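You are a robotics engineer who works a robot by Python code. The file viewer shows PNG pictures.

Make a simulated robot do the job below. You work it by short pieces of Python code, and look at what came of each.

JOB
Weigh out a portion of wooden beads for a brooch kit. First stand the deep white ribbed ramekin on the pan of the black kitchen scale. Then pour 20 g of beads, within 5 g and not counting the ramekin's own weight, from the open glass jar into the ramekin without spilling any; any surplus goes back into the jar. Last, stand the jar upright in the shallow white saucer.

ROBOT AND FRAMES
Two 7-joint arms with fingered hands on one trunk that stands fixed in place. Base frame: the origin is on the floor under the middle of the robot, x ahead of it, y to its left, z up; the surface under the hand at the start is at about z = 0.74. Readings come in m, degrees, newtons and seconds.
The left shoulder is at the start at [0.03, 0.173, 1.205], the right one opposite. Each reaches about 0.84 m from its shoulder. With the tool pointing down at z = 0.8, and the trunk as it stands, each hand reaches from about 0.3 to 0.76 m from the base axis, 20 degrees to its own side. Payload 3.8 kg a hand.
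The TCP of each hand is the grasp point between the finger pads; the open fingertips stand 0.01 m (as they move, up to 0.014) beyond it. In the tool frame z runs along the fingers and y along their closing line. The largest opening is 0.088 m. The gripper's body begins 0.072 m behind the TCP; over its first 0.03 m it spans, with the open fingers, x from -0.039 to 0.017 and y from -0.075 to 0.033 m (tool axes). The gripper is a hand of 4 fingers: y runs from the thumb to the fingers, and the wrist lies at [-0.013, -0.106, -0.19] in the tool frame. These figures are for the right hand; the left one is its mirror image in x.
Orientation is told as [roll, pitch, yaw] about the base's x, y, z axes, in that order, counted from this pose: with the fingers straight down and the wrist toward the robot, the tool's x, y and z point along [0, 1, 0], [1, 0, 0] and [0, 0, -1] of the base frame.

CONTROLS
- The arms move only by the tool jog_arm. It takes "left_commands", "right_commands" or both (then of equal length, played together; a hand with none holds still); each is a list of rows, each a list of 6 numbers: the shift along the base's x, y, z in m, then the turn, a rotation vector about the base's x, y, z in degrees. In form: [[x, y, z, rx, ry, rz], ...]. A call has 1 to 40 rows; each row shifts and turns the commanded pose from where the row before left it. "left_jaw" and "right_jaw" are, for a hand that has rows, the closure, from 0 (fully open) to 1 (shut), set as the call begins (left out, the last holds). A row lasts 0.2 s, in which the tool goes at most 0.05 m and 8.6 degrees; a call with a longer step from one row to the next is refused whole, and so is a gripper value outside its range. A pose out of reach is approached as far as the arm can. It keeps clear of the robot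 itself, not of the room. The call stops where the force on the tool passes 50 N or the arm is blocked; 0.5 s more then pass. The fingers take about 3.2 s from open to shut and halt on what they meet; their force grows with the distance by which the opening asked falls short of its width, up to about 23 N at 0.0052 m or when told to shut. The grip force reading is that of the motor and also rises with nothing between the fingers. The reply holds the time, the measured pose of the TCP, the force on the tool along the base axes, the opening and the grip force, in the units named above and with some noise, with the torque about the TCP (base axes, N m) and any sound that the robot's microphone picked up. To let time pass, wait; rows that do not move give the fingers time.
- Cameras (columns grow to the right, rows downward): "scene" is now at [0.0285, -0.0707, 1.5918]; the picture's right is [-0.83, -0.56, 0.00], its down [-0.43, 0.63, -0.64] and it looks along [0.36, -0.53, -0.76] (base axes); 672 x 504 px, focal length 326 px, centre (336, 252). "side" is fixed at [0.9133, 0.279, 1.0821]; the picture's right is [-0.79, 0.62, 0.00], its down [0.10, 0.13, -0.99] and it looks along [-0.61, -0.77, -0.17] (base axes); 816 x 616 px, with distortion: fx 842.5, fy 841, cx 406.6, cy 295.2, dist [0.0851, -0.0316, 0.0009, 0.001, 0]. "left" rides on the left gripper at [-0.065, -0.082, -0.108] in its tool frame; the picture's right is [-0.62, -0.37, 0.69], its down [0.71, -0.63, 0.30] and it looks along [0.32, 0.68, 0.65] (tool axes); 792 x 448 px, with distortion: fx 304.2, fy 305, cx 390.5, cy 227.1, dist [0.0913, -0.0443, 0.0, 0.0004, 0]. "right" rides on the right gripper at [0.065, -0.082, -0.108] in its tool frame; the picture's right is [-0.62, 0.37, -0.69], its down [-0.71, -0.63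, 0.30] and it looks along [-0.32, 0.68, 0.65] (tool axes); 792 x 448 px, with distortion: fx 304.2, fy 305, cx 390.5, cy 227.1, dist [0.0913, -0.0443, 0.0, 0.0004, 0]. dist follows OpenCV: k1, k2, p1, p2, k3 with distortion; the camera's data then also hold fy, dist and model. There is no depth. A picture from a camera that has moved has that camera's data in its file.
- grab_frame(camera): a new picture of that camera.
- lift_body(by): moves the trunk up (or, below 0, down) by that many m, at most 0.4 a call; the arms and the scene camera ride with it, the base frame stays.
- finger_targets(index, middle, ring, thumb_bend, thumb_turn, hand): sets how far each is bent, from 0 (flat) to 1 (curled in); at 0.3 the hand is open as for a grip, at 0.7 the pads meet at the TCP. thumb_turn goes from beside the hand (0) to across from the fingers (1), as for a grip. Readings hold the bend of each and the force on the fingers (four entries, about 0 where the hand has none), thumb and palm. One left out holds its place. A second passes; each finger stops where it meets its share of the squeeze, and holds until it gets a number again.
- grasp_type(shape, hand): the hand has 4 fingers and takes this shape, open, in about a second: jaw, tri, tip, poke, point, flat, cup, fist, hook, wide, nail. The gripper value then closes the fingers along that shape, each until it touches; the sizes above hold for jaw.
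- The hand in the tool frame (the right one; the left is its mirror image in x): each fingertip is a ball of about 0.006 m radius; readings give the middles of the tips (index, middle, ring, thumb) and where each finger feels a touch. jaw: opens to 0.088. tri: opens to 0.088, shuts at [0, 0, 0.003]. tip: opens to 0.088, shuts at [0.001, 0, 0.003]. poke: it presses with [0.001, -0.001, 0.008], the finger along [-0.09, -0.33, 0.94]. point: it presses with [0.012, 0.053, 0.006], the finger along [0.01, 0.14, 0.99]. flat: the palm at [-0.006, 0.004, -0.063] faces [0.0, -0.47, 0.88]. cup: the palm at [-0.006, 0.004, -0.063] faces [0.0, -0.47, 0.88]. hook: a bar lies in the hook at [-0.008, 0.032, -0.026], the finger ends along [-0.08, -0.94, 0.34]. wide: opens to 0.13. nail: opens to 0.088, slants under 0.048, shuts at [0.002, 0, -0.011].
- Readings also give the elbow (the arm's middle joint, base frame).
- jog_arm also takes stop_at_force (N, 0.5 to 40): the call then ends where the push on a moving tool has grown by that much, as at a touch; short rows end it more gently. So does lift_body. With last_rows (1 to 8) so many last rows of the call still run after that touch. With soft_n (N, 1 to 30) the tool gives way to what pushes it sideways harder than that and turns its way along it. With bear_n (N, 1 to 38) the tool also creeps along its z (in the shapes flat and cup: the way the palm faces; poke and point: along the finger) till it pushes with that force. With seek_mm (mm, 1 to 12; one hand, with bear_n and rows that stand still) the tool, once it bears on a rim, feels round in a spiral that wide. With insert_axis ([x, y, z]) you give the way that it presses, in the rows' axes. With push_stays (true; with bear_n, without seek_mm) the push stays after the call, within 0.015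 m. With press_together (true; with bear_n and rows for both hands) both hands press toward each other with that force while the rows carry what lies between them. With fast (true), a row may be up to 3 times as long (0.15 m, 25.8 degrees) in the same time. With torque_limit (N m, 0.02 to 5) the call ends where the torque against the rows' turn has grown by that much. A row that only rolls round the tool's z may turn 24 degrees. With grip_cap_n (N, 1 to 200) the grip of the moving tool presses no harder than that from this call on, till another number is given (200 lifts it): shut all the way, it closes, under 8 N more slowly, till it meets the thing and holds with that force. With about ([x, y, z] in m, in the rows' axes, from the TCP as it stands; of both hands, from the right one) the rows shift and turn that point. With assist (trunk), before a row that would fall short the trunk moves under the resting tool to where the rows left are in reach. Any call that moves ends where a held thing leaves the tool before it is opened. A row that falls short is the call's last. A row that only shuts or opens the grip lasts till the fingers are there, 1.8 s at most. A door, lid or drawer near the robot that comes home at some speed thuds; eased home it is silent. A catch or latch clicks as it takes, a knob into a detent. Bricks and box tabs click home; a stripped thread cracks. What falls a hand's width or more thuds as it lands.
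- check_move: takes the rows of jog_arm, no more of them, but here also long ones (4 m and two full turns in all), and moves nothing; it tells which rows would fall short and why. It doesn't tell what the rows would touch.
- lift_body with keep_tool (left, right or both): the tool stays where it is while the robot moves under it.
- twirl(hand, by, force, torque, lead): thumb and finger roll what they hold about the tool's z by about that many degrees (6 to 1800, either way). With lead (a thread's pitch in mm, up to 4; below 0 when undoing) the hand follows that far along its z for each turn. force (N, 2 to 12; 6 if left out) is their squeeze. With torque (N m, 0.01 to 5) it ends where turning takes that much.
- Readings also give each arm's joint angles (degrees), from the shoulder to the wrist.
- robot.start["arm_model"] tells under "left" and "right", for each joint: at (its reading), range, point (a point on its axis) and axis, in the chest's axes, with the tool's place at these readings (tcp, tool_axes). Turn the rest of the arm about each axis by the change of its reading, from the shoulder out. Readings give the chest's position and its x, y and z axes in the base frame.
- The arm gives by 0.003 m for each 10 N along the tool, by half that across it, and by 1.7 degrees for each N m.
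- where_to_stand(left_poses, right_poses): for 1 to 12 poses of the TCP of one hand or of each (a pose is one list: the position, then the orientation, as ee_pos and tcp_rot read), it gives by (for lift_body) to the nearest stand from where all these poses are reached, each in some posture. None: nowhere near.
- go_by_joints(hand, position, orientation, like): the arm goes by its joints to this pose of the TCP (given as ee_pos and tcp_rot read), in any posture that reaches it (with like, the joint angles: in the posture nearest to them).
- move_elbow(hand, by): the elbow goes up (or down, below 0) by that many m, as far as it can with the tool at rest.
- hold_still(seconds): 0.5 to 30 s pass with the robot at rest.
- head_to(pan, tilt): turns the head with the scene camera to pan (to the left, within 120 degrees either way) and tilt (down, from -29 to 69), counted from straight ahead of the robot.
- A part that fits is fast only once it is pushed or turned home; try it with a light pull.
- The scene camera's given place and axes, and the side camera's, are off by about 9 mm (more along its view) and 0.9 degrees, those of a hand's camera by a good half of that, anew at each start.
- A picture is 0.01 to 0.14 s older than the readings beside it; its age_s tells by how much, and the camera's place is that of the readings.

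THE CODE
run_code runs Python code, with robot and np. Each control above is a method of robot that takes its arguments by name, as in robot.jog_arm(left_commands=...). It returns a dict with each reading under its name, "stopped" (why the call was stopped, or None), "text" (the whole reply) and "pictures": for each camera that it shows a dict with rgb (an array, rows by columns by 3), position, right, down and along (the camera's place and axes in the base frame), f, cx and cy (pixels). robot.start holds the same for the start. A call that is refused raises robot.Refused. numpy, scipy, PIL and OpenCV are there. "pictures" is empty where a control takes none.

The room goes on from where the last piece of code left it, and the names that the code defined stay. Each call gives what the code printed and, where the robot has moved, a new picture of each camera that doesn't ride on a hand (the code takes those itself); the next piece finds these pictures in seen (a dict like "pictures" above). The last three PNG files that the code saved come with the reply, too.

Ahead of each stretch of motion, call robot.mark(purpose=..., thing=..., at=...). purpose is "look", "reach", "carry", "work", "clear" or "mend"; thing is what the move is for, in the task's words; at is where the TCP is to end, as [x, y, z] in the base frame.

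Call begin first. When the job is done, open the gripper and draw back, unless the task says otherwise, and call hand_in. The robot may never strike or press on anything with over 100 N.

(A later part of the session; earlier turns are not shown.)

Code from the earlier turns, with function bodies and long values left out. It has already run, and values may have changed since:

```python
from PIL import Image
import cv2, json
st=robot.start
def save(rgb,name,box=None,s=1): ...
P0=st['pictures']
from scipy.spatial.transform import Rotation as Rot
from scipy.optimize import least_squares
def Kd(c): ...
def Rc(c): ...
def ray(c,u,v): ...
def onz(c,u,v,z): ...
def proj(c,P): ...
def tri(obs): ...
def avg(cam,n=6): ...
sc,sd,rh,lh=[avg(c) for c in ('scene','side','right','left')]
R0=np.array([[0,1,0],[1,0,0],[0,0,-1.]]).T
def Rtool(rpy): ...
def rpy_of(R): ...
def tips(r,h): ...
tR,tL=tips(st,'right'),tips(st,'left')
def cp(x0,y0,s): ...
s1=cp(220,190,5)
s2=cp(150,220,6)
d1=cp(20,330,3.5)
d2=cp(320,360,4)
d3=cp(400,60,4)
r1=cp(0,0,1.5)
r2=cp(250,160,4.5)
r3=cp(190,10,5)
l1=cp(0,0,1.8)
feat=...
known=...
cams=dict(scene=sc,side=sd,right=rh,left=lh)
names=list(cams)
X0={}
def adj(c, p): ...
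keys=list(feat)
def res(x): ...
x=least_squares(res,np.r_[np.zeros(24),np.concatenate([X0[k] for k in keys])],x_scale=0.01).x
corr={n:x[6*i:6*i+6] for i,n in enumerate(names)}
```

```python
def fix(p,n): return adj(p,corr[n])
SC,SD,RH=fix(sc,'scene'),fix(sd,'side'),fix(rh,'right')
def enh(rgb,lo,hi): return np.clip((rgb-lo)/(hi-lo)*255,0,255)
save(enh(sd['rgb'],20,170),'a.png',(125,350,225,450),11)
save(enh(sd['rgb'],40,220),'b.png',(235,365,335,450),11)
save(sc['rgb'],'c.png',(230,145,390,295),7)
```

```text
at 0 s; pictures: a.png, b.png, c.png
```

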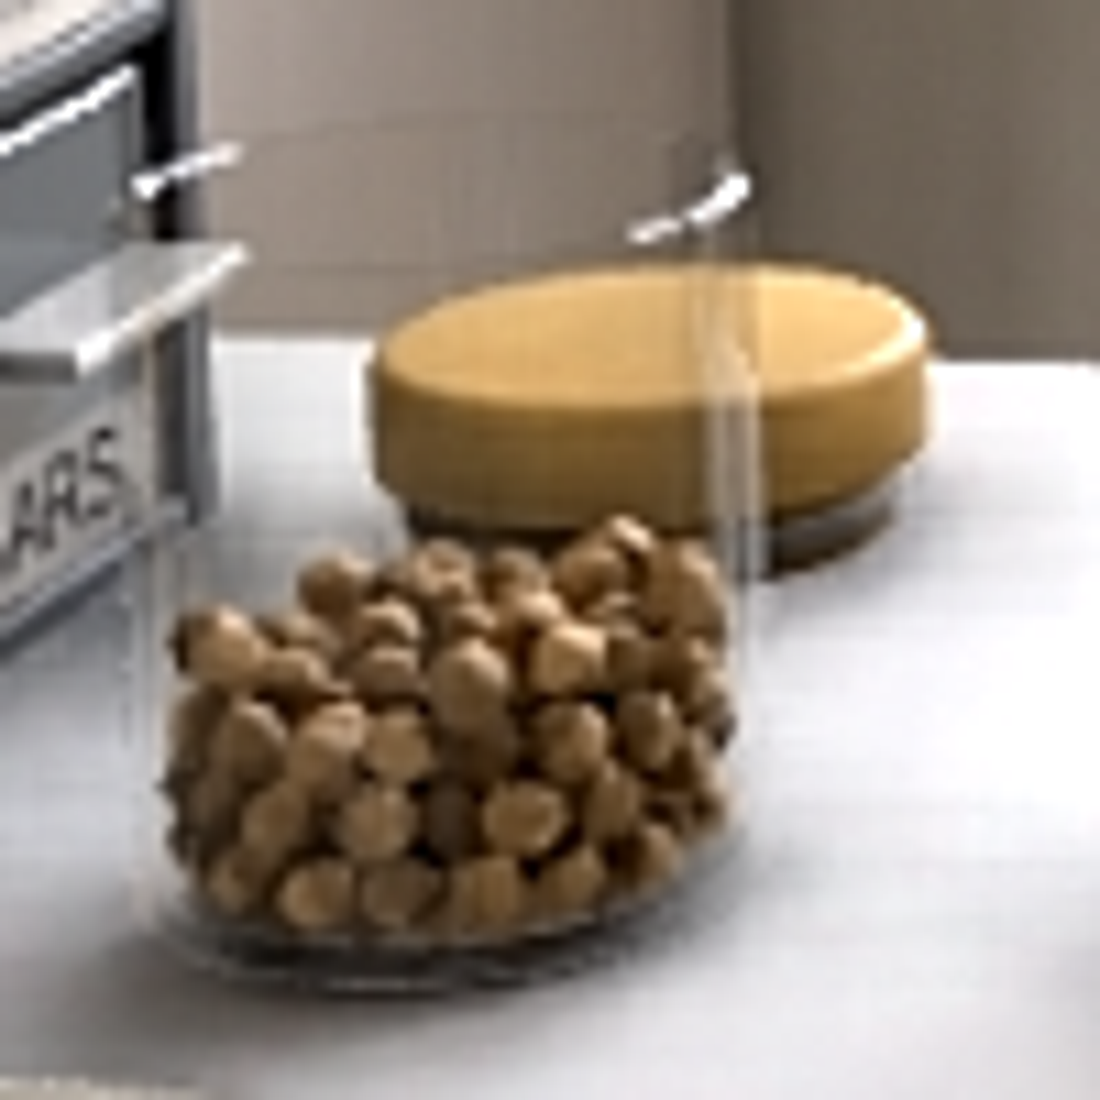

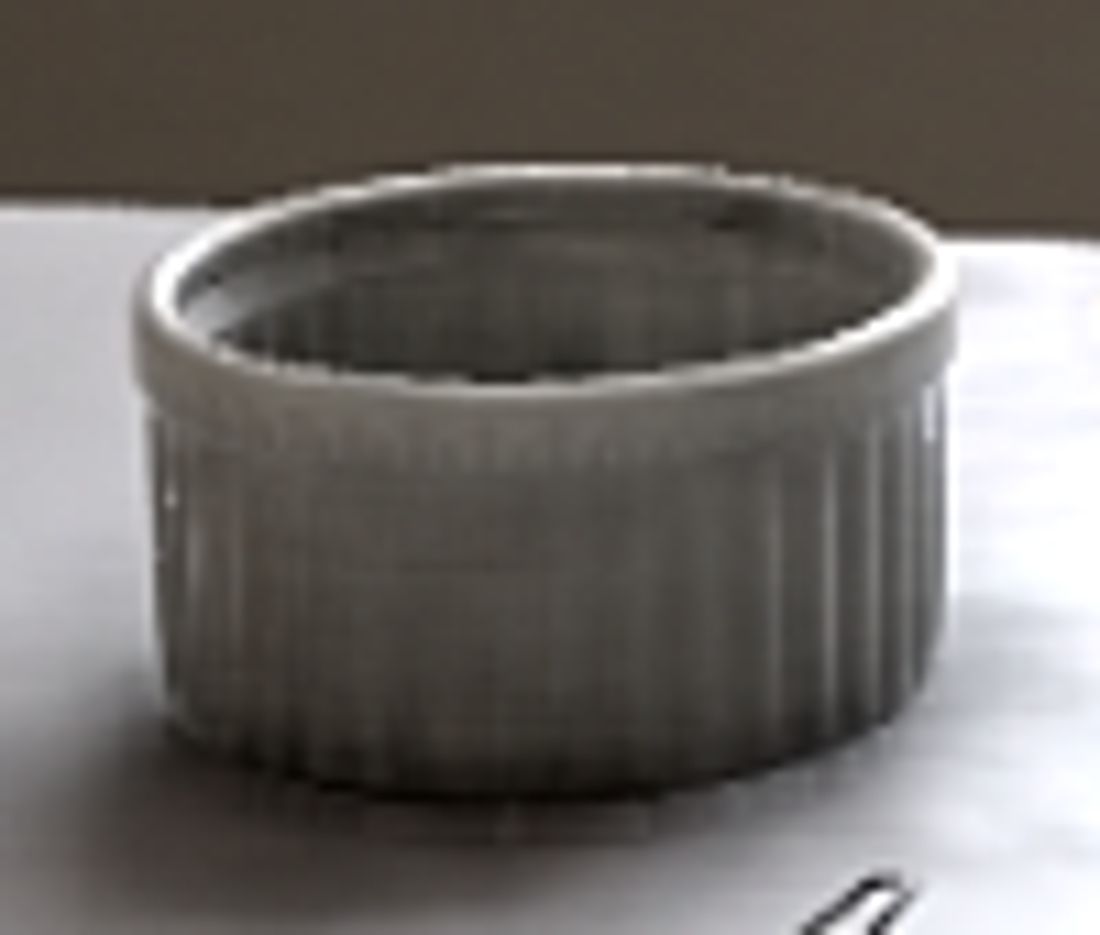

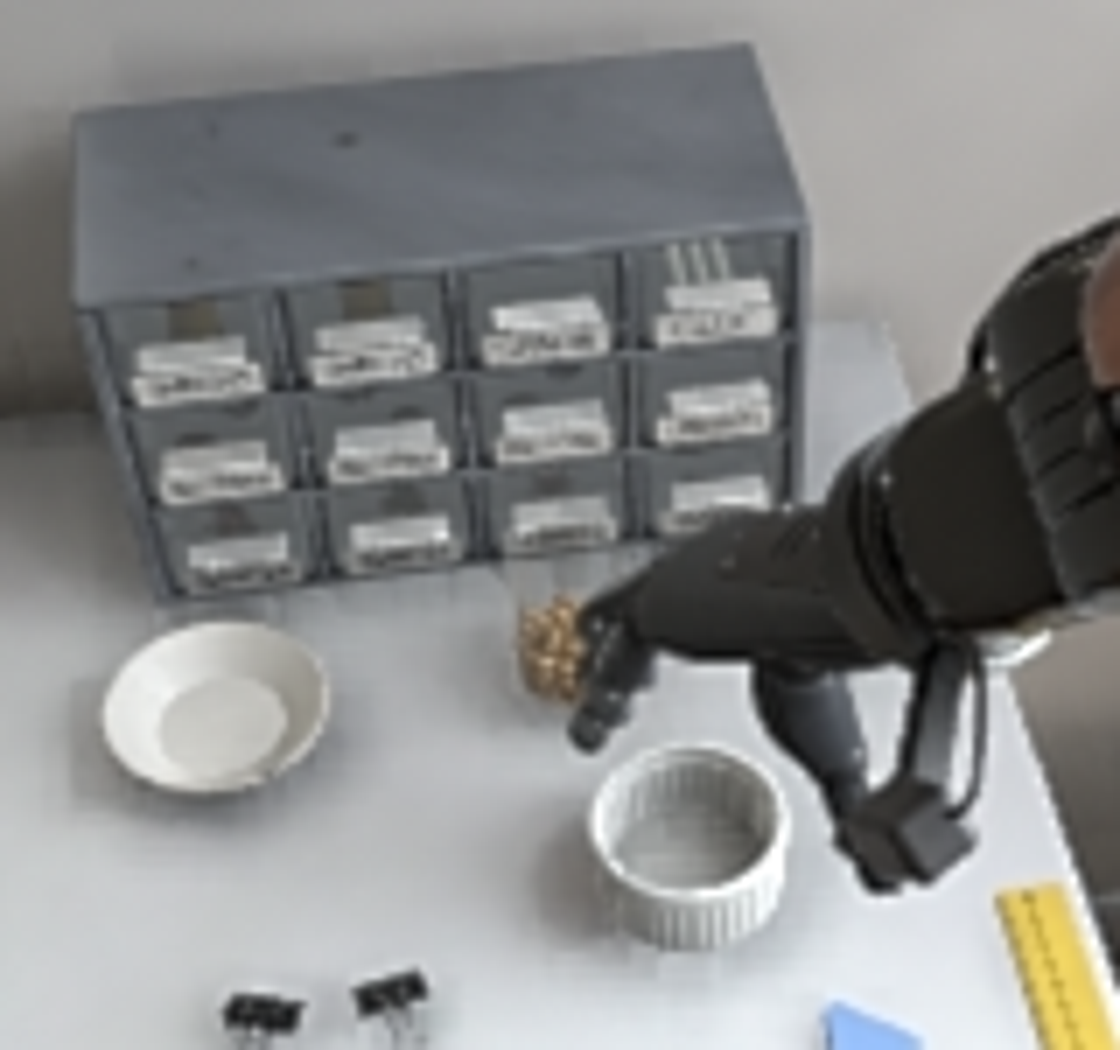

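```python
ZT=0.741
def circfit(obs,x0,z=None):
    def f(p):
        zz=p[3] if z is None else z
        th=np.linspace(0,2*np.pi,1441)
        C=np.c_[p[0]+p[2]*np.cos(th),p[1]+p[2]*np.sin(th),np.full(len(th),zz)]
        r=[]
        for c,pts in obs:
            uv=proj(c,C).astype(np.float32)
            for q in pts: r.append(cv2.pointPolygonTest(uv.reshape(-1,1,2),(float(q[0]),float(q[1])),True))
        return np.array(r)
    s=least_squares(f,x0,diff_step=1e-3,x_scale=0.01); return s.x,np.round(s.fun,1)
j1=cp(125,350,11); k1=cp(235,365,11); s3=cp(230,145,7)
print('ram rim',circfit([(SD,[k1(133,305),k1(958,270),k1(580,163),k1(520,410)]),(SC,[s3(585,822),s3(791,820),s3(688,745),s3(688,899)]),(RH,[r2(383,700),r2(475,588),r2(580,700)])],[.42,-.55,.045,.79]))
print('ram bot',circfit([(SD,[k1(170,725),k1(540,800),k1(900,715),k1(300,778),k1(760,772)]),(SC,[s3(690,950)]),(RH,[r2(320,730)])],[.42,-.55,.04],ZT))
print('jar bot',circfit([(SD,[j1(135,885),j1(420,995),j1(765,850),j1(200,965),j1(650,950)]),(SC,[s3(513,665),s3(560,708)]),(RH,[r2(600,590)])],[.52,-.62,.035],ZT))
print('sau rim',circfit([(SD,[d1(80,515),d1(498,462),d1(350,412),d1(220,567)]),(SC,[s3(103,712),s3(331,700),s3(220,620),s3(212,794)]),(RH,[r2(513,190),r2(570,119),r2(620,333)])],[.64,-.52,.06,.765]))
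print('sau in',circfit([(SC,[s3(160,728),s3(288,720),s3(224,676),s3(224,772)]),(RH,[r2(530,215),r2(560,177),r2(590,297),r2(622,255)]),(SD,[d1(300,494),d1(175,548),d1(410,517)])],[.64,-.52,.035,.745]))
for nm,p in [('cab bl',s3(160,605)),('cab b3',s3(640,548)),('tbl corner',s3(888,322))]: print(nm,onz(SC,*p,ZT))
print('cab tr',tri([(SC,*s3(806,218)),(SD,137,253)]))
print('cab br',onz(SD,*j1(215,520),ZT))
for z in(0.755,0.76):
  for p in [s1(318,592),s1(600,550),s1(676,912),s1(355,970)]: print(onz(SC,*p,z))
  for p in [r1(66,322),r1(403,342),r1(413,517),r1(42,601)]: print(' ',onz(RH,*p,z))
  for p in [d2(192,418),d2(1055,462)]: print('   ',onz(SD,*p,z))
```

```text
ram rim (array([ 0.4113, -0.583 ,  0.0451,  0.7866]), array([ 0.2,  0.1, -0.6, -0.6, -0.7, -0.1,  0.5, -0. ,  0.2,  0.3, -0.3]))
ram bot (array([ 0.4103, -0.5861,  0.0427]), array([-0.1, -0.1, -0.3,  0.3, -0.2,  0.1,  0.4]))
jar bot (array([0.9236, 0.1741, 0.8998]), array([-0.1, -4.2,  6.9,  0.1, -1.5,  2.2,  0.3,  0.7]))
sau rim (array([ 0.6488, -0.5241,  0.0544,  0.7642]), array([ 0.4,  0.1, -1. , -1.2,  0. ,  0. , -0.5, -0.2,  0.8,  0.1,  0.2]))
sau in (array([ 0.6489, -0.525 ,  0.0307,  0.7492]), array([ 0. , -0.1, -0.2,  0. ,  0.1, -0. , -0. ,  0.5, -0.1, -0.1,  0. ]))
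cab bl [ 0.7375 -0.5705  0.741 ]
cab b3 [ 0.5594 -0.7444  0.741 ]
tbl corner [ 0.5508 -0.9747  0.741 ]
cab tr (array([ 0.5006, -0.8056,  0.9385]), [array([0.1, 0.2]), array([-0.4, -0.4])])
cab br [ 0.4989 -0.8044  0.741 ]
[ 0.4336 -0.3868  0.755 ]
[ 0.314  -0.5043  0.755 ]
[ 0.1611 -0.3483  0.755 ]
[ 0.2775 -0.2326  0.755 ]
  [ 0.2793 -0.2302  0.755 ]
  [ 0.4362 -0.3869  0.755 ]
  [ 0.316  -0.5042  0.755 ]
  [ 0.159  -0.3495  0.755 ]
    [ 0.4251 -0.3919  0.755 ]
    [ 0.2684 -0.2388  0.755 ]
[ 0.4312 -0.3849  0.76  ]
[ 0.3123 -0.5017  0.76  ]
[ 0.1603 -0.3466  0.76  ]
[ 0.276  -0.2316  0.76  ]
  [ 0.2782 -0.2315  0.76  ]
  [ 0.4333 -0.3865  0.76  ]
  [ 0.3145 -0.5025  0.76  ]
  [ 0.1593 -0.3495  0.76  ]
    [ 0.4326 -0.3815  0.76  ]
    [ 0.2784 -0.2307  0.76  ]
at 0 s; pictures: none, as the robot has not moved
```

```python
print(onz(SD,*j1(450,872),ZT), onz(SC,*s3(565,665),ZT))
def circfit(obs,x0,z=None,b=0.03):
    x0=np.array(x0,float)
    def f(p):
        zz=p[3] if z is None else z
        th=np.linspace(0,2*np.pi,1441)
        C=np.c_[p[0]+p[2]*np.cos(th),p[1]+p[2]*np.sin(th),np.full(len(th),zz)]
        r=[]
        for c,pts in obs:
            uv=proj(c,C).astype(np.float32)
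            for q in pts: r.append(cv2.pointPolygonTest(uv.reshape(-1,1,2),(float(q[0]),float(q[1])),True))
        return np.array(r)
    s=least_squares(f,x0,diff_step=1e-3,x_scale=0.01,bounds=(x0-b,x0+b)); return s.x,np.round(s.fun,1)
g=onz(SD,*j1(450,872),ZT)
jb=circfit([(SD,[j1(135,885),j1(420,995),j1(765,850),j1(200,965),j1(650,950)]),(SC,[s3(513,665),s3(560,708)]),(RH,[r2(600,590)])],[g[0],g[1],.038],ZT);print(jb)
jt=circfit([(SD,[j1(120,205),j1(755,170),j1(500,105),j1(350,272),j1(280,137)]),(SC,[s3(498,570)])],[g[0],g[1],.038,0.825]);print(jt)
def circ(cx,cy,r,z,n=120):
    th=np.linspace(0,2*np.pi,n); return np.c_[cx+r*np.cos(th),cy+r*np.sin(th),np.full(n,z)]
def overlay(c,curves,name,box,s,pts=(),lohi=None):
    rgb=c['rgb'] if lohi is None else enh(np.asarray(c['rgb'],float),*lohi)
    im=np.array(Image.fromarray(np.asarray(rgb).astype(np.uint8)).crop(box).resize((int((box[2]-box[0])*s),int((box[3]-box[1])*s)),Image.BICUBIC))
    for C in curves:
        uv=(proj(c,C)-box[:2])*s
        cv2.polylines(im,[np.round(uv).astype(np.int32)],False,(255,0,0),1)
    for p in pts:
        uv=(proj(c,p)[0]-box[:2])*s; cv2.circle(im,(int(uv[0]),int(uv[1])),3,(0,255,0),-1)
    Image.fromarray(im).save(name)
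a=jb[0]
cs=[circ(a[0],a[1],a[2],ZT),circ(a[0],a[1],a[2],0.826)]
overlay(SD,cs,'a.png',(125,350,225,450),8,lohi=(20,170));overlay(SC,cs,'b.png',(285,205,345,265),12);overlay(RH,cs,'c.png',(360,250,460,330),9)
```

```text
[ 0.5289 -0.662   0.741 ] [ 0.5412 -0.656   0.741 ]
(array([ 0.5307, -0.6592,  0.0333]), array([ 0.1, -0.9, -0.3,  0.5, -0.6, -1. ,  1.2,  1. ]))
(array([ 0.5315, -0.6519,  0.0324,  0.8207]), array([ 0.1,  0.1, -0.6, -0.4,  0.3,  0. ]))
at 0 s; pictures: a.png, b.png, c.png
```

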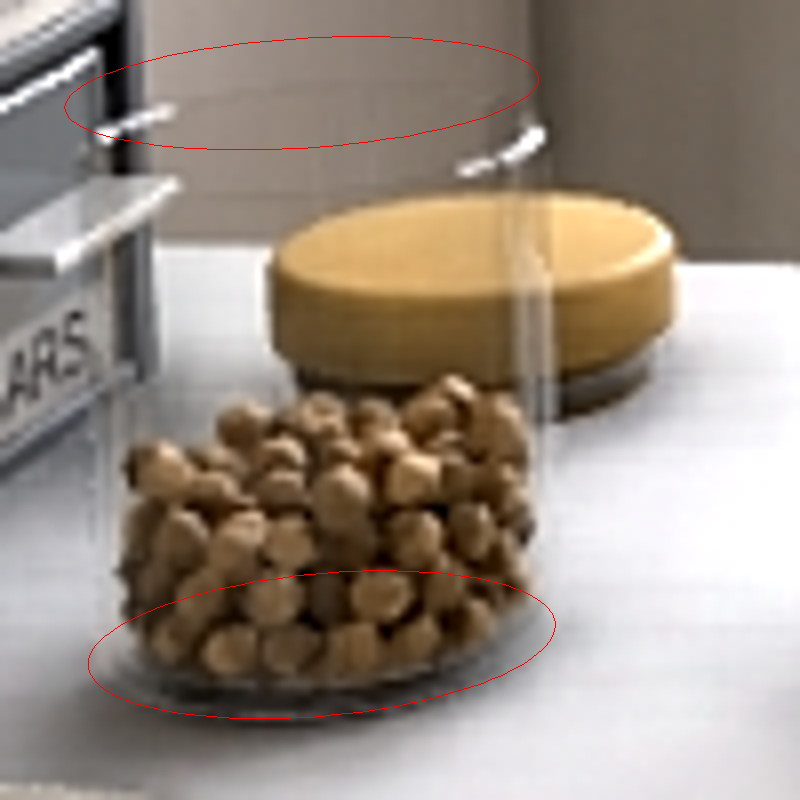

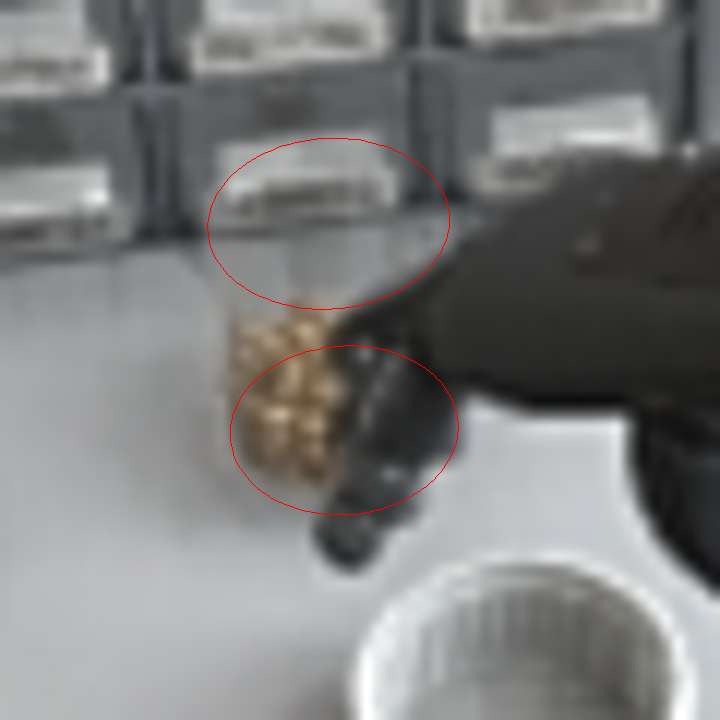

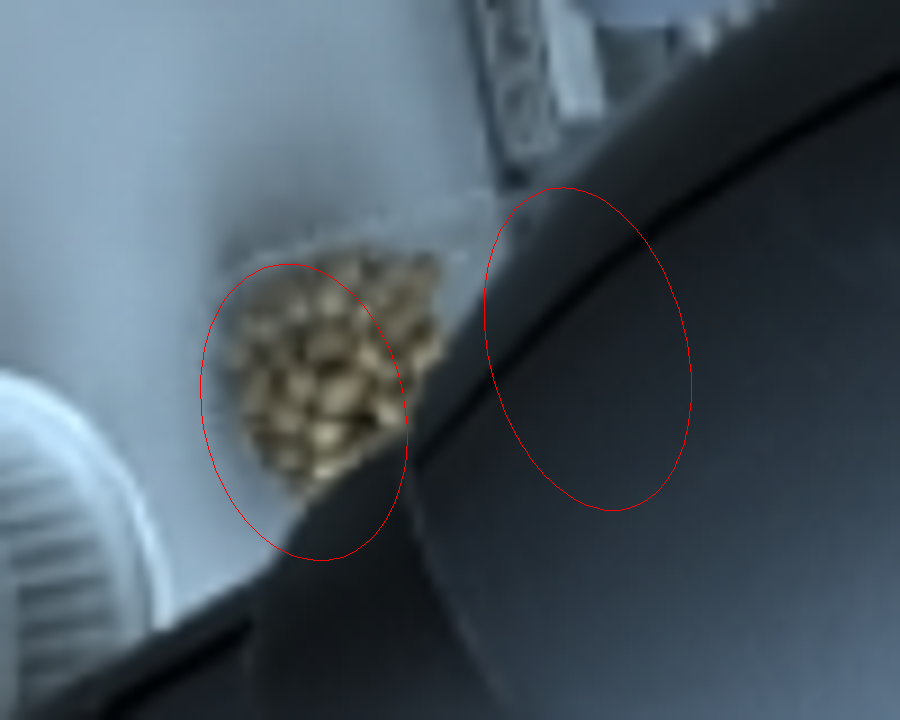

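```python
AM=st['arm_model']['right']
q_at=np.array(AM['at']); PT=np.array(AM['point']); AX=np.array(AM['axis']); AX/=np.linalg.norm(AX,axis=1)[:,None]; RNG=np.array(AM['range'])
def fk(q,chest=np.array(st['chest position'])):
    R=np.eye(3); t=np.zeros(3); pts=[]
    for i in range(7):
        pts.append(R@PT[i]+t)
        Ri=Rot.from_rotvec(AX[i]*np.radians(q[i]-q_at[i])).as_matrix()
        t=t+R@(PT[i]-Ri@PT[i]); R=R@Ri
    return R@np.array(AM['tcp'])+t+chest, R@np.array(AM['tool_axes']).T, np.array(pts)+chest
def ik(p,R,q0,chest=np.array(st['chest position']),w=1e-5):
    def f(q):
        pp,RR,_=fk(q,chest)
        return np.r_[pp-p,0.2*Rot.from_matrix(RR@R.T).as_rotvec(),w*(q-q0)]
    s=least_squares(f,np.clip(q0,RNG[:,0]+1.1,RNG[:,1]-1.1),bounds=(RNG[:,0]+1,RNG[:,1]-1)); return s.x,np.linalg.norm(s.fun[:6])
def Rside(phi,th):
    phi,th=np.radians([phi,th]); h=np.array([np.cos(phi),np.sin(phi),0]); up=np.array([0,0,1.])
    z=h*np.cos(th)-up*np.sin(th); xx=up*np.cos(th)+h*np.sin(th); return np.c_[xx,np.cross(z,xx),z]
def row(p0,Ra,p1,Rb): return list(np.array(p1)-p0)+list(Rot.from_matrix(Rb@Ra.T).as_rotvec(degrees=True))
RAM=np.array([0.411,-0.584]); JAR=np.array([0.533,-0.657]); SAU=np.array([0.649,-0.5245]); SCL=np.array([0.296,-0.367])
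A=np.array([0.705,-0.709]);B=np.array([0.709,0.705])
PAN=SCL+0.018*A
p0=np.array(st['right_ee_pos']); Rs=Rtool([0,0,0])
Rr=Rtool([0,0,-45])
way=[(p0,Rs),(np.r_[RAM,0.86],Rr),(np.r_[RAM,0.775],Rr),(np.r_[RAM,0.83],Rr),(np.r_[PAN,0.83],Rr),(np.r_[PAN,0.793],Rr),(np.r_[PAN,0.88],Rr),(np.r_[JAR-[0.08,-0.02],0.84],Rside(-15,30)),(np.r_[JAR,0.793],Rside(-15,30))]
rows=[row(*way[i],*way[i+1]) for i in range(len(way)-1)]
r=robot.check_move(right_commands=rows); print(r)
for phi in(-30,-15,0,15):
  for th in(20,30,45):
    r=robot.where_to_stand(right_poses=[list(np.r_[JAR,0.793,rpy_of(Rside(phi,th))]),list(np.r_[SAU,0.8,rpy_of(Rside(phi+12,th))])]); print(phi,th,r['text'])
```

```text
{'stopped': None, 'text': 'every row is in reach\nright fingertips at the last pose, as now bent (base frame): [[0.525, -0.705, 0.797], [0.518, -0.705, 0.784], [0.509, -0.702, 0.773], [0.547, -0.609, 0.793]]', 'every row is in reach': '', 'right fingertips at the last pose, as now bent (base frame)': [[0.525, -0.705, 0.797], [0.518, -0.705, 0.784], [0.509, -0.702, 0.773], [0.547, -0.609, 0.793]], 'pictures': {}}
-30 20 by: -0.2
-30 30 by: -0.2
-30 45 by: -0.2
-15 20 by: -0.2
-15 30 by: -0.2
-15 45 by: -0.2
0 20 by: -0.2
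0 30 by: -0.2
0 45 by: -0.2
15 20 by: -0.2
15 30 by: -0.2
15 45 by: -0.2
at 0 s; pictures: scene, side
```

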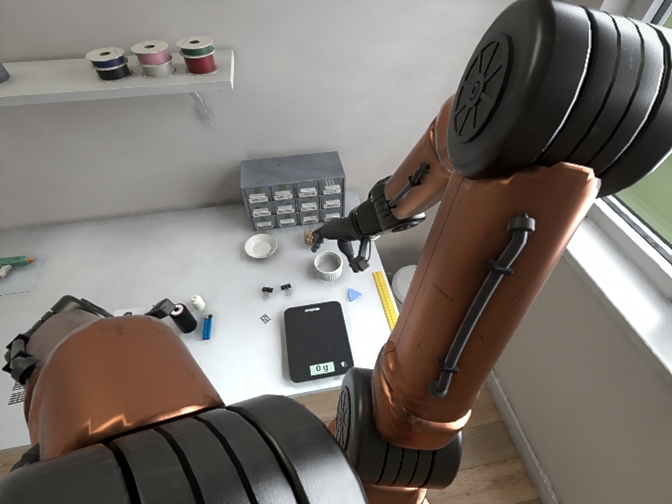

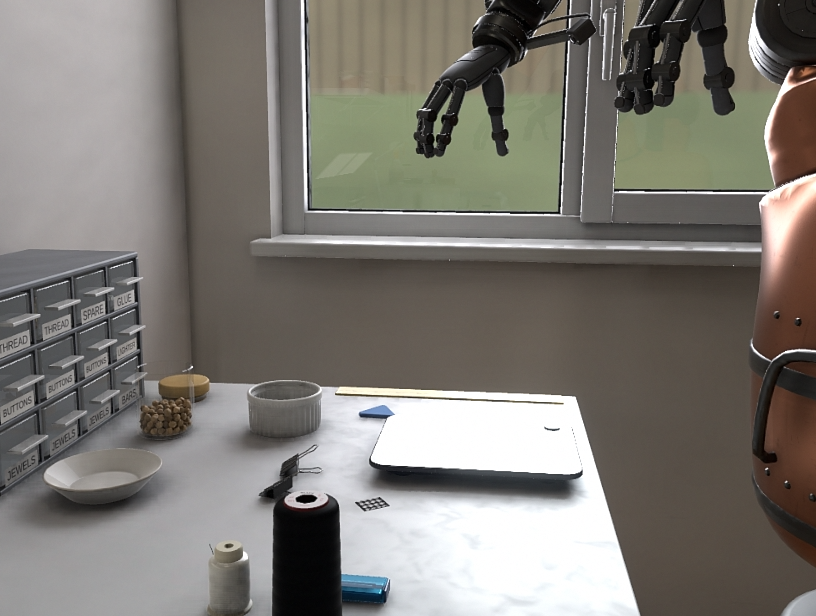

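```python
CH0=np.array(st['chest position'])
DISP=onz(SC,*s1(512,893),0.76); print('disp',DISP)
def path(way,dp=0.04,dr=7.):
    out=[way[0]]
    for (pa,Ra),(pb,Rb) in zip(way[:-1],way[1:]):
        rv=Rot.from_matrix(Rb@Ra.T).as_rotvec()
        n=max(1,int(np.ceil(max(np.linalg.norm(pb-pa)/dp,np.degrees(np.linalg.norm(rv))/dr))))
        for i in range(1,n+1): out.append((pa+(pb-pa)*i/n,Rot.from_rotvec(rv*i/n).as_matrix()@Ra))
    return out
def segd(a,b,c,d):
    s=np.linspace(0,1,30)[:,None];P=a+(b-a)*s; u=d-c; t=np.clip((P-c)@u/(u@u),0,1); return np.linalg.norm(P-(c+t[:,None]*u),axis=1).min()
def vis(q,ch):
    p,R,pts=fk(q,ch); cam=SC['position']+ch-CH0
    caps=[(pts[0],pts[1],.07),(pts[1],pts[3],.06),(pts[3],pts[4],.06),(pts[4],pts[5],.05),(pts[5],pts[6],.045),(pts[6],p+R@[-.01,0,-.06],.035),(p+R@[.065,-.082,-.108],p+R@[.07,-.09,-.12],.025)]
    return np.array([segd(a,b,cam,DISP)-r for a,b,r in caps])
def pourpose(phi,th,beta,tilt,hrim=0.027,lipin=0.02,lipz=0.818):
    psi=np.radians(phi+beta); d=np.array([np.cos(psi),np.sin(psi),0]); ax=np.cross([0,0,1],d)
    T=Rot.from_rotvec(ax*np.radians(tilt)).as_matrix()
    lip=np.r_[PAN,lipz]-d*(0.04-lipin)
    return lip-T@(d*0.0325+[0,0,hrim]),T@Rside(phi,th)
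for dz in (0,-0.1,-0.2):
    ch=CH0+[0,0,dz]; q=q_at.copy(); print('dz',dz)
    W=[(p0+[0,0,dz],Rs)]+way[1:]
    for i in range(len(W)-1):
        for p,R in path(W[i:i+2],.08,15): q,e=ik(p,R,q,ch)
        if i in(1,4,7): print(i,np.round(q),round(e,4),fk(q,ch)[2][3],vis(q,ch).min())
    qj=q
    q,e=ik(np.r_[SAU,0.8],Rside(0,30),qj,ch); print('sau',np.round(q),round(e,4))
    for phi in(-30,0,30,60):
        q=qj
        W=[way[-1],pourpose(phi,30,25,0,lipz=0.9),pourpose(phi,30,25,75),pourpose(phi,30,25,105)]
        for i in range(3):
            for p,R in path(W[i:i+2],.08,15): q,e=ik(p,R,q,ch)
            print('  phi',phi,i,np.round(q),round(e,4),fk(q,ch)[2][3],np.round(vis(q,ch),2))
```

```text
disp [ 0.2346 -0.307   0.76  ]
dz 0
1 [ 38.  66. -25.  82. -20. -19.  25.] 0.0 [ 0.2629 -0.3973  1.2315] 0.002685399043598574
4 [ 17.  65. -29. 130.   4. -57.  17.] 0.0 [ 0.3158 -0.3114  1.2684] -0.02164325908891635
7 [ 46.  86.  -9.  48.  19. -37.  55.] 0.0 [ 0.2506 -0.3918  1.1109] 0.0025405302256167606
sau [ 34.  91.  -7.  43.  18. -33.  50.] 0.0
  phi -30 0 [  36.   78.   -2.  140.   40. -114.   89.] 0.0 [ 0.2902 -0.3636  1.1712] [ 0.02 -0.01  0.08 -0.03 -0.03 -0.02  0.04]
  phi -30 1 [ 30.  68.   8. 119.  85. -89.  -0.] 0.0 [ 0.3024 -0.3454  1.2381] [ 0.02 -0.01  0.15  0.09  0.06  0.06  0.13]
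  phi -30 2 [  27.   74.    9.  100.   98. -101.  -37.] 0.0 [ 0.315  -0.3271  1.2085] [ 0.02 -0.02  0.16  0.15  0.11  0.1   0.15]
  phi 0 0 [  51.   71.  -17.  139.  -15. -112.   65.] 0.0 [ 0.2184 -0.4371  1.1884] [0.02 0.02 0.13 0.05 0.05 0.06 0.04]
  phi 0 1 [ 25.  68.  -7. 132.  55. -88.   4.] 0.0 [ 0.3105 -0.3309  1.2418] [ 0.02 -0.02  0.13  0.01  0.01  0.02  0.08]
  phi 0 2 [ 18.  73.  -4. 118.  76. -94. -30.] 0.0 [ 0.3321 -0.2876  1.225 ] [ 0.02 -0.03  0.14  0.08  0.05  0.06  0.1 ]
  phi 30 0 [ 59.  60. -24. 125. -55. -90.  60.] 0.0 [ 0.1702 -0.4643  1.238 ] [0.02 0.02 0.2  0.15 0.13 0.14 0.11]
  phi 30 1 [ 28.  68. -21. 137.  16. -95.   0.] 0.0 [ 0.2975 -0.354   1.2325] [ 0.02 -0.01  0.12 -0.01 -0.01  0.04  0.02]
  phi 30 2 [  18.   76.  -15.  130.   45. -102.  -22.] 0.0 [ 0.3323 -0.2889  1.2077] [ 0.02 -0.03  0.11 -0.01 -0.01  0.01  0.03]
  phi 60 0 [ 57.  59. -25. 103. -84. -80.  73.] 0.0 [ 0.1745 -0.4612  1.2455] [0.02 0.02 0.22 0.23 0.19 0.18 0.17]
  phi 60 1 [ 39.  63. -28. 131. -26. -92. -15.] 0.0 [ 0.2544 -0.4039  1.2453] [0.02 0.01 0.16 0.07 0.08 0.1  0.02]
  phi 60 2 [  32.   74.  -23.  133.   -2. -114.  -39.] 0.0 [ 0.2919 -0.3638  1.1938] [ 0.02 -0.01  0.11  0.01  0.01  0.03 -0.02]
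dz -0.1
1 [ 30.  51. -31.  94. -32. -16.  36.] 0.0 [ 0.2537 -0.3779  1.2194] -0.0004894987569367751
4 [  0.  50. -44. 142.  -2. -49.  24.] 0.0 [ 0.2932 -0.263   1.2702] -0.03370531498958894
7 [ 34.  69. -23.  71.  21. -38.  67.] 0.0 [ 0.2794 -0.3797  1.1204] -0.006591984363678471
sau [ 23.  73. -21.  67.  20. -35.  62.] 0.0
  phi -30 0 [  29.   66.    4.  146.   56. -114.   89.] 0.0379 [ 0.3005 -0.3467  1.1462] [ 0.04 -0.02  0.09 -0.   -0.03 -0.02  0.06]
  phi -30 1 [  51.   59.   38.  131.   83. -113.   -6.] 0.0 [ 0.2295 -0.4224  1.163 ] [0.04 0.01 0.14 0.09 0.06 0.06 0.13]
  phi -30 2 [  36.   61.   24.  113.   98. -114.  -38.] 0.0 [ 0.2786 -0.3701  1.1717] [ 0.04 -0.01  0.16  0.15  0.12  0.1   0.15]
  phi 0 0 [  45.   60.  -28.  146.  -23. -114.   71.] 0.0401 [ 0.2252 -0.4274  1.1555] [0.04 0.01 0.13 0.07 0.07 0.08 0.06]
  phi 0 1 [  59.   56.   33.  146.   49. -113.  -22.] 0.0 [ 0.1926 -0.4462  1.1713] [0.04 0.02 0.13 0.01 0.01 0.03 0.08]
  phi 0 2 [  36.   58.   20.  132.   72. -114.  -39.] 0.0 [ 0.2731 -0.3735  1.1811] [ 0.04 -0.01  0.13  0.08  0.06  0.07  0.1 ]
  phi 30 0 [ 48.  43. -35. 138. -59. -89.  66.] 0.0 [ 0.1747 -0.4303  1.2402] [0.04 0.02 0.19 0.15 0.13 0.14 0.12]
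  phi 30 1 [ 18.  51. -27. 146.  19. -85.  -2.] 0.0257 [ 0.2816 -0.3275  1.2381] [ 0.04 -0.02  0.12 -0.    0.    0.05  0.04]
  phi 30 2 [  26.   56.   -3.  146.   40. -109.  -36.] 0.0 [ 0.2842 -0.3476  1.2044] [ 0.04 -0.01  0.11 -0.01 -0.01  0.02  0.04]
  phi 60 0 [ 49.  44. -34. 115. -88. -82.  78.] 0.0 [ 0.1751 -0.4317  1.237 ] [0.04 0.02 0.21 0.23 0.2  0.18 0.17]
  phi 60 1 [ 27.  46. -40. 144. -30. -87. -10.] 0.0 [ 0.2418 -0.3691  1.2526] [0.04 0.   0.15 0.08 0.08 0.1  0.02]
  phi 60 2 [  20.   62.  -33.  146.   -1. -112.  -31.] 0.0144 [ 0.3027 -0.3297  1.1822] [ 0.04 -0.02  0.11  0.01  0.01  0.04 -0.02]
dz -0.2
1 [  43.   33.   -8.   99. -133.    6.  123.] 0.0 [ 0.1759 -0.3943  1.1921] 0.01937687954328353
4 [  23.   16.  -12.  146. -151.   33.  154.] 0.0065 [ 0.1362 -0.3291  1.2685] 0.016247007004235384
7 [  79.   71.   64.   82. -163.   53.  171.] 0.0018 [ 0.1187 -0.4856  0.989 ] 0.04893829861107958
sau [  64.   74.   62.   78. -163.   51.  167.] 0.0
  phi -30 0 [  99.   68.   98.  146. -128.  114.  171.] 0.1177 [ 0.0188 -0.4982  1.0172] [0.05 0.06 0.18 0.07 0.08 0.11 0.19]
  phi -30 1 [ 53.  43.  51. 136. -85. 114. 166.] 0.0 [ 0.1925 -0.412   1.1527] [0.05 0.02 0.14 0.09 0.07 0.07 0.14]
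  phi -30 2 [ 31.  43.  25. 120. -74. 114. 135.] 0.0 [ 0.2476 -0.3519  1.1651] [ 0.05 -0.01  0.15  0.15  0.12  0.1   0.15]
  phi 0 0 [ 128.  117.  120.  146. -126.   75.   94.] 0.0865 [-0.1286 -0.3659  0.7955] [0.05 0.06 0.23 0.14 0.14 0.15 0.16]
  phi 0 1 [  22.   26.    8.  146. -105.   83.  154.] 0.0235 [ 0.1897 -0.3261  1.2417] [0.05 0.   0.11 0.05 0.05 0.06 0.11]
  phi 0 2 [ 10.  36.   1. 140. -95.  95. 134.] 0.0 [ 0.2424 -0.2911  1.2189] [ 0.05 -0.02  0.12  0.08  0.06  0.07  0.1 ]
  phi 30 0 [ 128.  117.  122.  144. -112.   69.   74.] 0.0235 [-0.1294 -0.3662  0.7964] [0.05 0.06 0.23 0.15 0.14 0.15 0.14]
  phi 30 1 [  71.   18.   41.  146. -139.   62.  128.] 0.0567 [ 0.0911 -0.3797  1.2477] [0.05 0.04 0.15 0.06 0.06 0.11 0.09]
  phi 30 2 [  -0.   37.  -18.  146. -121.   87.  134.] 0.0373 [ 0.2483 -0.2646  1.2256] [ 0.05 -0.03  0.11  0.04  0.04  0.06  0.07]
  phi 60 0 [ 128.   43.   70.  121. -141.  -33.  118.] 0.0 [-0.0852 -0.4406  1.1503] [0.05 0.06 0.28 0.23 0.2  0.18 0.18]
  phi 60 1 [ 96.  15.  37. 146. -35. -46. -26.] 0.0195 [ 0.0396 -0.3825  1.253 ] [0.05 0.05 0.18 0.11 0.11 0.13 0.05]
  phi 60 2 [ 47.  24. -10. 146. -26. -75. -50.] 0.0684 [ 0.1356 -0.3859  1.226 ] [0.05 0.03 0.16 0.07 0.07 0.1  0.04]
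at 0 s; pictures: none, as the robot has not moved
```

```python
from scipy.interpolate import PchipInterpolator
from scipy.spatial.transform import Slerp
last=st
def cur(): return np.array(last['right_ee_pos']),Rtool(last['right_tcp_rot'])
def show(r):
    print('stopped:',r['stopped'])
    print('\n'.join(l for l in r['text'].split('\n') if not l.startswith('left') and not l.startswith('chest axes')))
def torows(ps): return [[float(v) for v in row(*ps[i],*ps[i+1])] for i in range(len(ps)-1)]
def smooth(W,dp=0.035,dr=6.,nmin=3):
    P=np.array([w[0] for w in W]); RR=Rot.from_matrix([w[1] for w in W])
    seg=[max(np.linalg.norm(P[i+1]-P[i])/dp,np.degrees((RR[i+1]*RR[i].inv()).magnitude())/dr,1e-3) for i in range(len(W)-1)]
    s=np.r_[0,np.cumsum(seg)]; n=max(nmin,int(np.ceil(s[-1]))+2)
    v=np.minimum(1,np.minimum(np.arange(1,n+1),np.arange(n,0,-1))/3.); t=np.clip(np.r_[0,np.cumsum(v)]/v.sum()*s[-1],0,s[-1])
    return list(zip(PchipInterpolator(s,P)(t),Slerp(s,RR)(t).as_matrix()))
def jog(rows,**k):
    global last
    last=robot.jog_arm(right_commands=rows,**k); return last
def go(W,dp=0.035,dr=6.,**k): return jog(torows(smooth([cur()]+W,dp,dr)),**k)
def cam(n,k=3): return fix(avg(n,k),n)
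Rr=Rtool([0,0,-45])
gR=np.r_[RAM,0.775]+0.0045*Rr[:,0]
robot.mark(purpose='reach',thing='deep white ribbed ramekin',at=[float(v) for v in gR])
last=robot.grasp_type(shape='wide',hand='right')
r=go([(gR+[-0.025,0.03,0.14],Rtool([0,0,-38])),(gR+[0,0,0.05],Rr)]); show(r)
c1,c2,c3=cam('right'),cam('side'),cam('scene')
T=tips(last,'right')
cs=[circ(*RAM,0.045,0.787),circ(*JAR,.0325,ZT),circ(*JAR,.0325,.82)]
overlay(c1,cs,'a.png',(100,50,600,448),2.6,T);overlay(c2,cs,'b.png',(100,230,400,460),4,T)
```

```text
stopped: None
clock: 4.9
right_ee_pos: [0.4138, -0.5792, 0.8253]
right_tcp_rot: [0.0, 0.0, -44.9]
right_force: [0.0, 0.0, 0.7]
right_wrist_torque: [0.0, 0.01, -0.01]
right_finger_gap: 0.1294
right_grip_force: 0.2
right_shape: wide
right_bend: [0.13, 0.15, 0.12, 0.0, 1.0]
right_finger forces: [0.0, 0.1, 0.1, 0.0, 0.0, 0.0]
right_fingertips: [[0.0054, 0.071, -0.0117], [-0.0091, 0.071, -0.0111], [-0.0225, 0.0713, -0.0148], [0.0001, -0.0707, -0.0133]]
right_joint angles: [36.5, 57.3, -22.9, 89.0, -17.6, -17.2, 19.2]
right_elbow: [0.2559, -0.3957, 1.2795]
right joints allow a turn about the tool's z of: [110.0, -20.0]
trunk travel left (down, up): [-0.212, 0.378]
chest position: [-0.0008, -0.0011, 1.2042]
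head pan, tilt: [-55.6, 49.9]
at 5 s; pictures: scene, side, a.png, b.png
```

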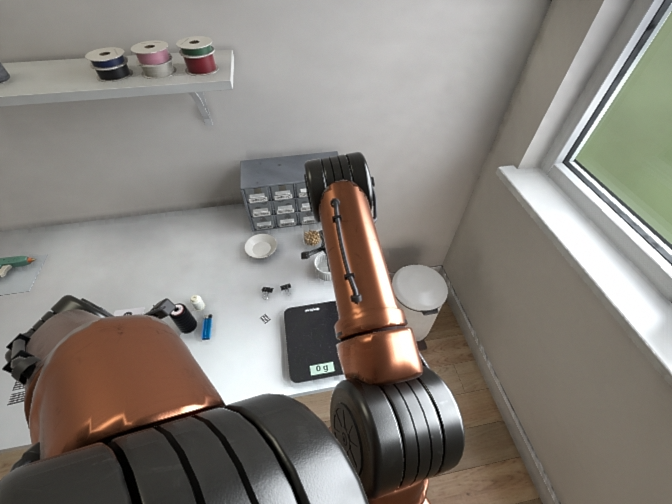

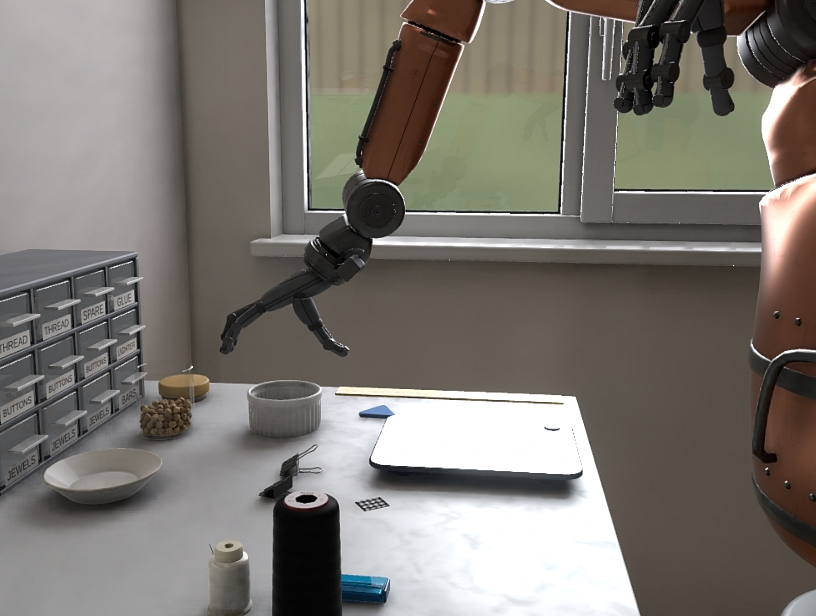

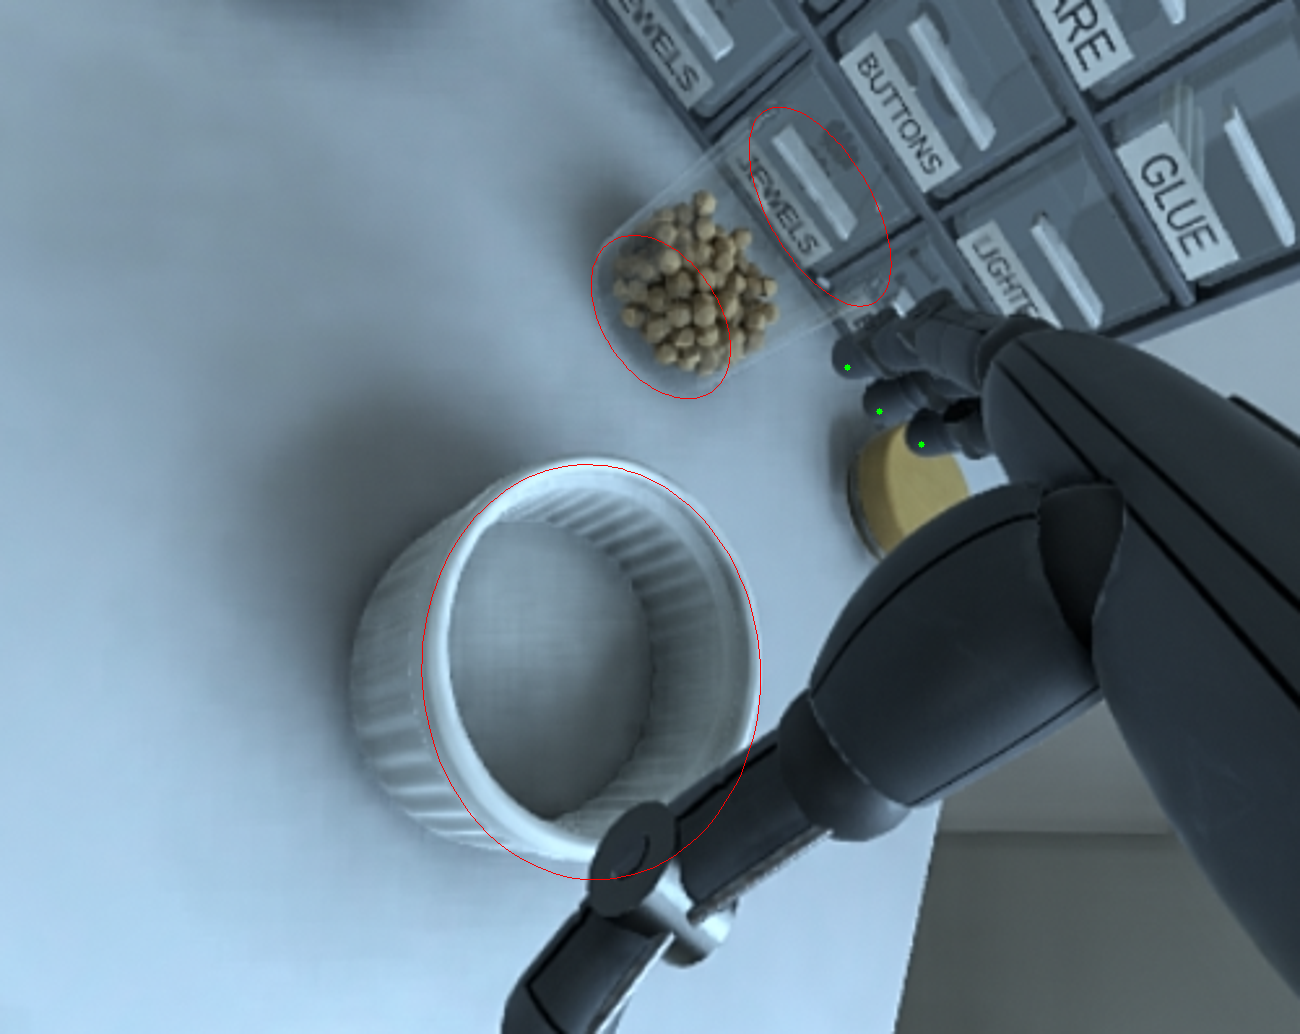

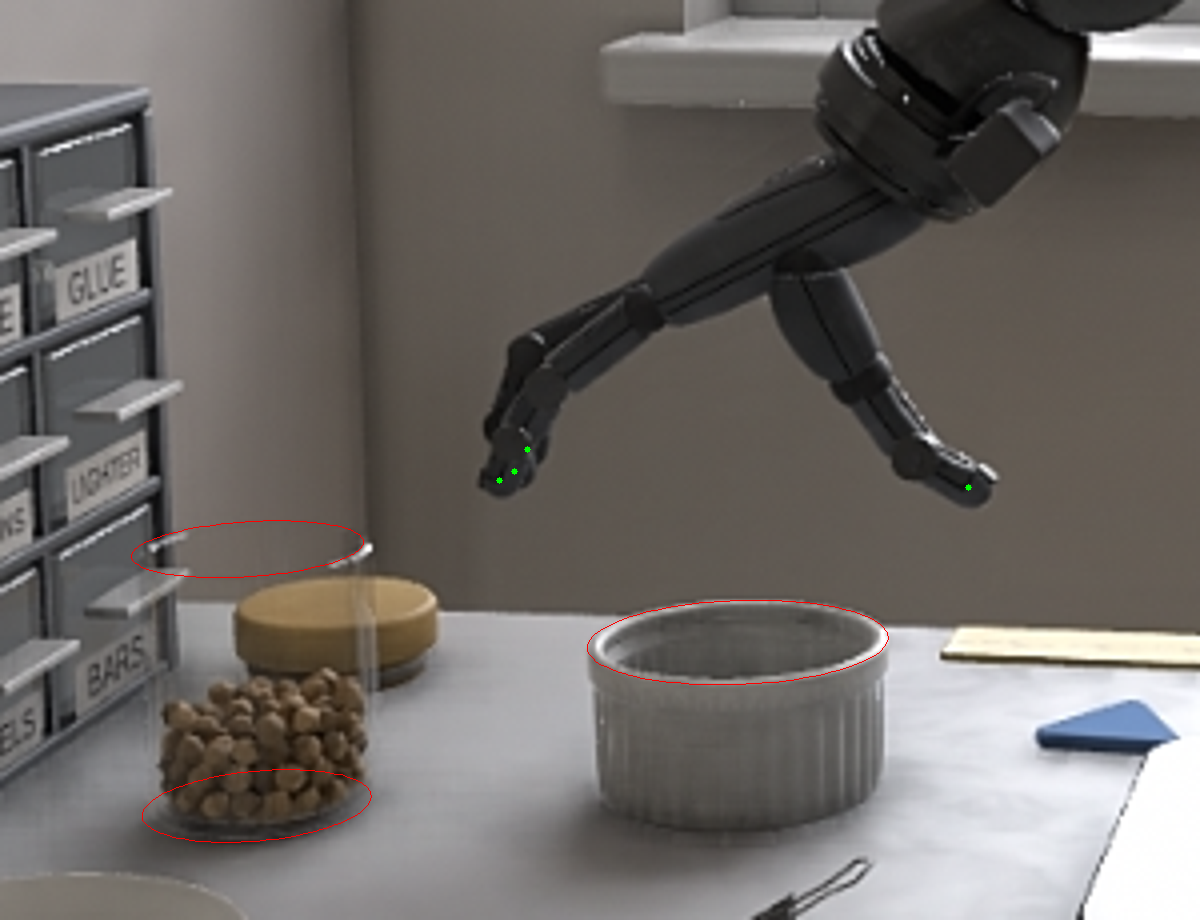

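```python
H1=dict(raw=avg('right',3),r=last)
r=go([(np.r_[gR[:2]+[0.0005,0.0005],0.773],Rr)],dp=0.015,right_jaw=0.17); show(r)
c1,c2=cam('right'),cam('side')
T=tips(last,'right');print(T)
overlay(c1,cs,'a.png',(100,50,600,448),2.6,T);overlay(c2,cs,'b.png',(190,290,380,450),6,T)
```

```text
stopped: None
clock: 6.4
right_ee_pos: [0.4164, -0.5824, 0.7738]
right_tcp_rot: [0.0, 0.0, -44.9]
right_force: [0.0, -0.4, 0.3]
right_wrist_torque: [0.0, 0.04, 0.04]
right_finger_gap: 0.107
right_grip_force: 0.0
right_shape: wide
right_bend: [0.24, 0.23, 0.22, 0.02, 1.0]
right_finger forces: [0.0, 0.0, 0.1, 0.0, 0.0, 0.1]
right_fingertips: [[0.0051, 0.0591, -0.0028], [-0.0091, 0.0602, -0.0021], [-0.0232, 0.0611, -0.0061], [0.0003, -0.0606, -0.0042]]
right_joint angles: [39.1, 65.8, -22.2, 81.5, -16.5, -18.5, 19.3]
right_elbow: [0.2605, -0.4014, 1.2302]
right joints allow a turn about the tool's z of: [100.0, -20.0]
trunk travel left (down, up): [-0.212, 0.378]
chest position: [-0.0008, -0.0012, 1.2042]
head pan, tilt: [-55.6, 49.9]
[[ 0.4619 -0.6205  0.7766]
 [ 0.4526 -0.6313  0.7759]
 [ 0.4433 -0.642   0.7799]
 [ 0.3737 -0.5394  0.778 ]]
at 6 s; pictures: scene, side, a.png, b.png
```

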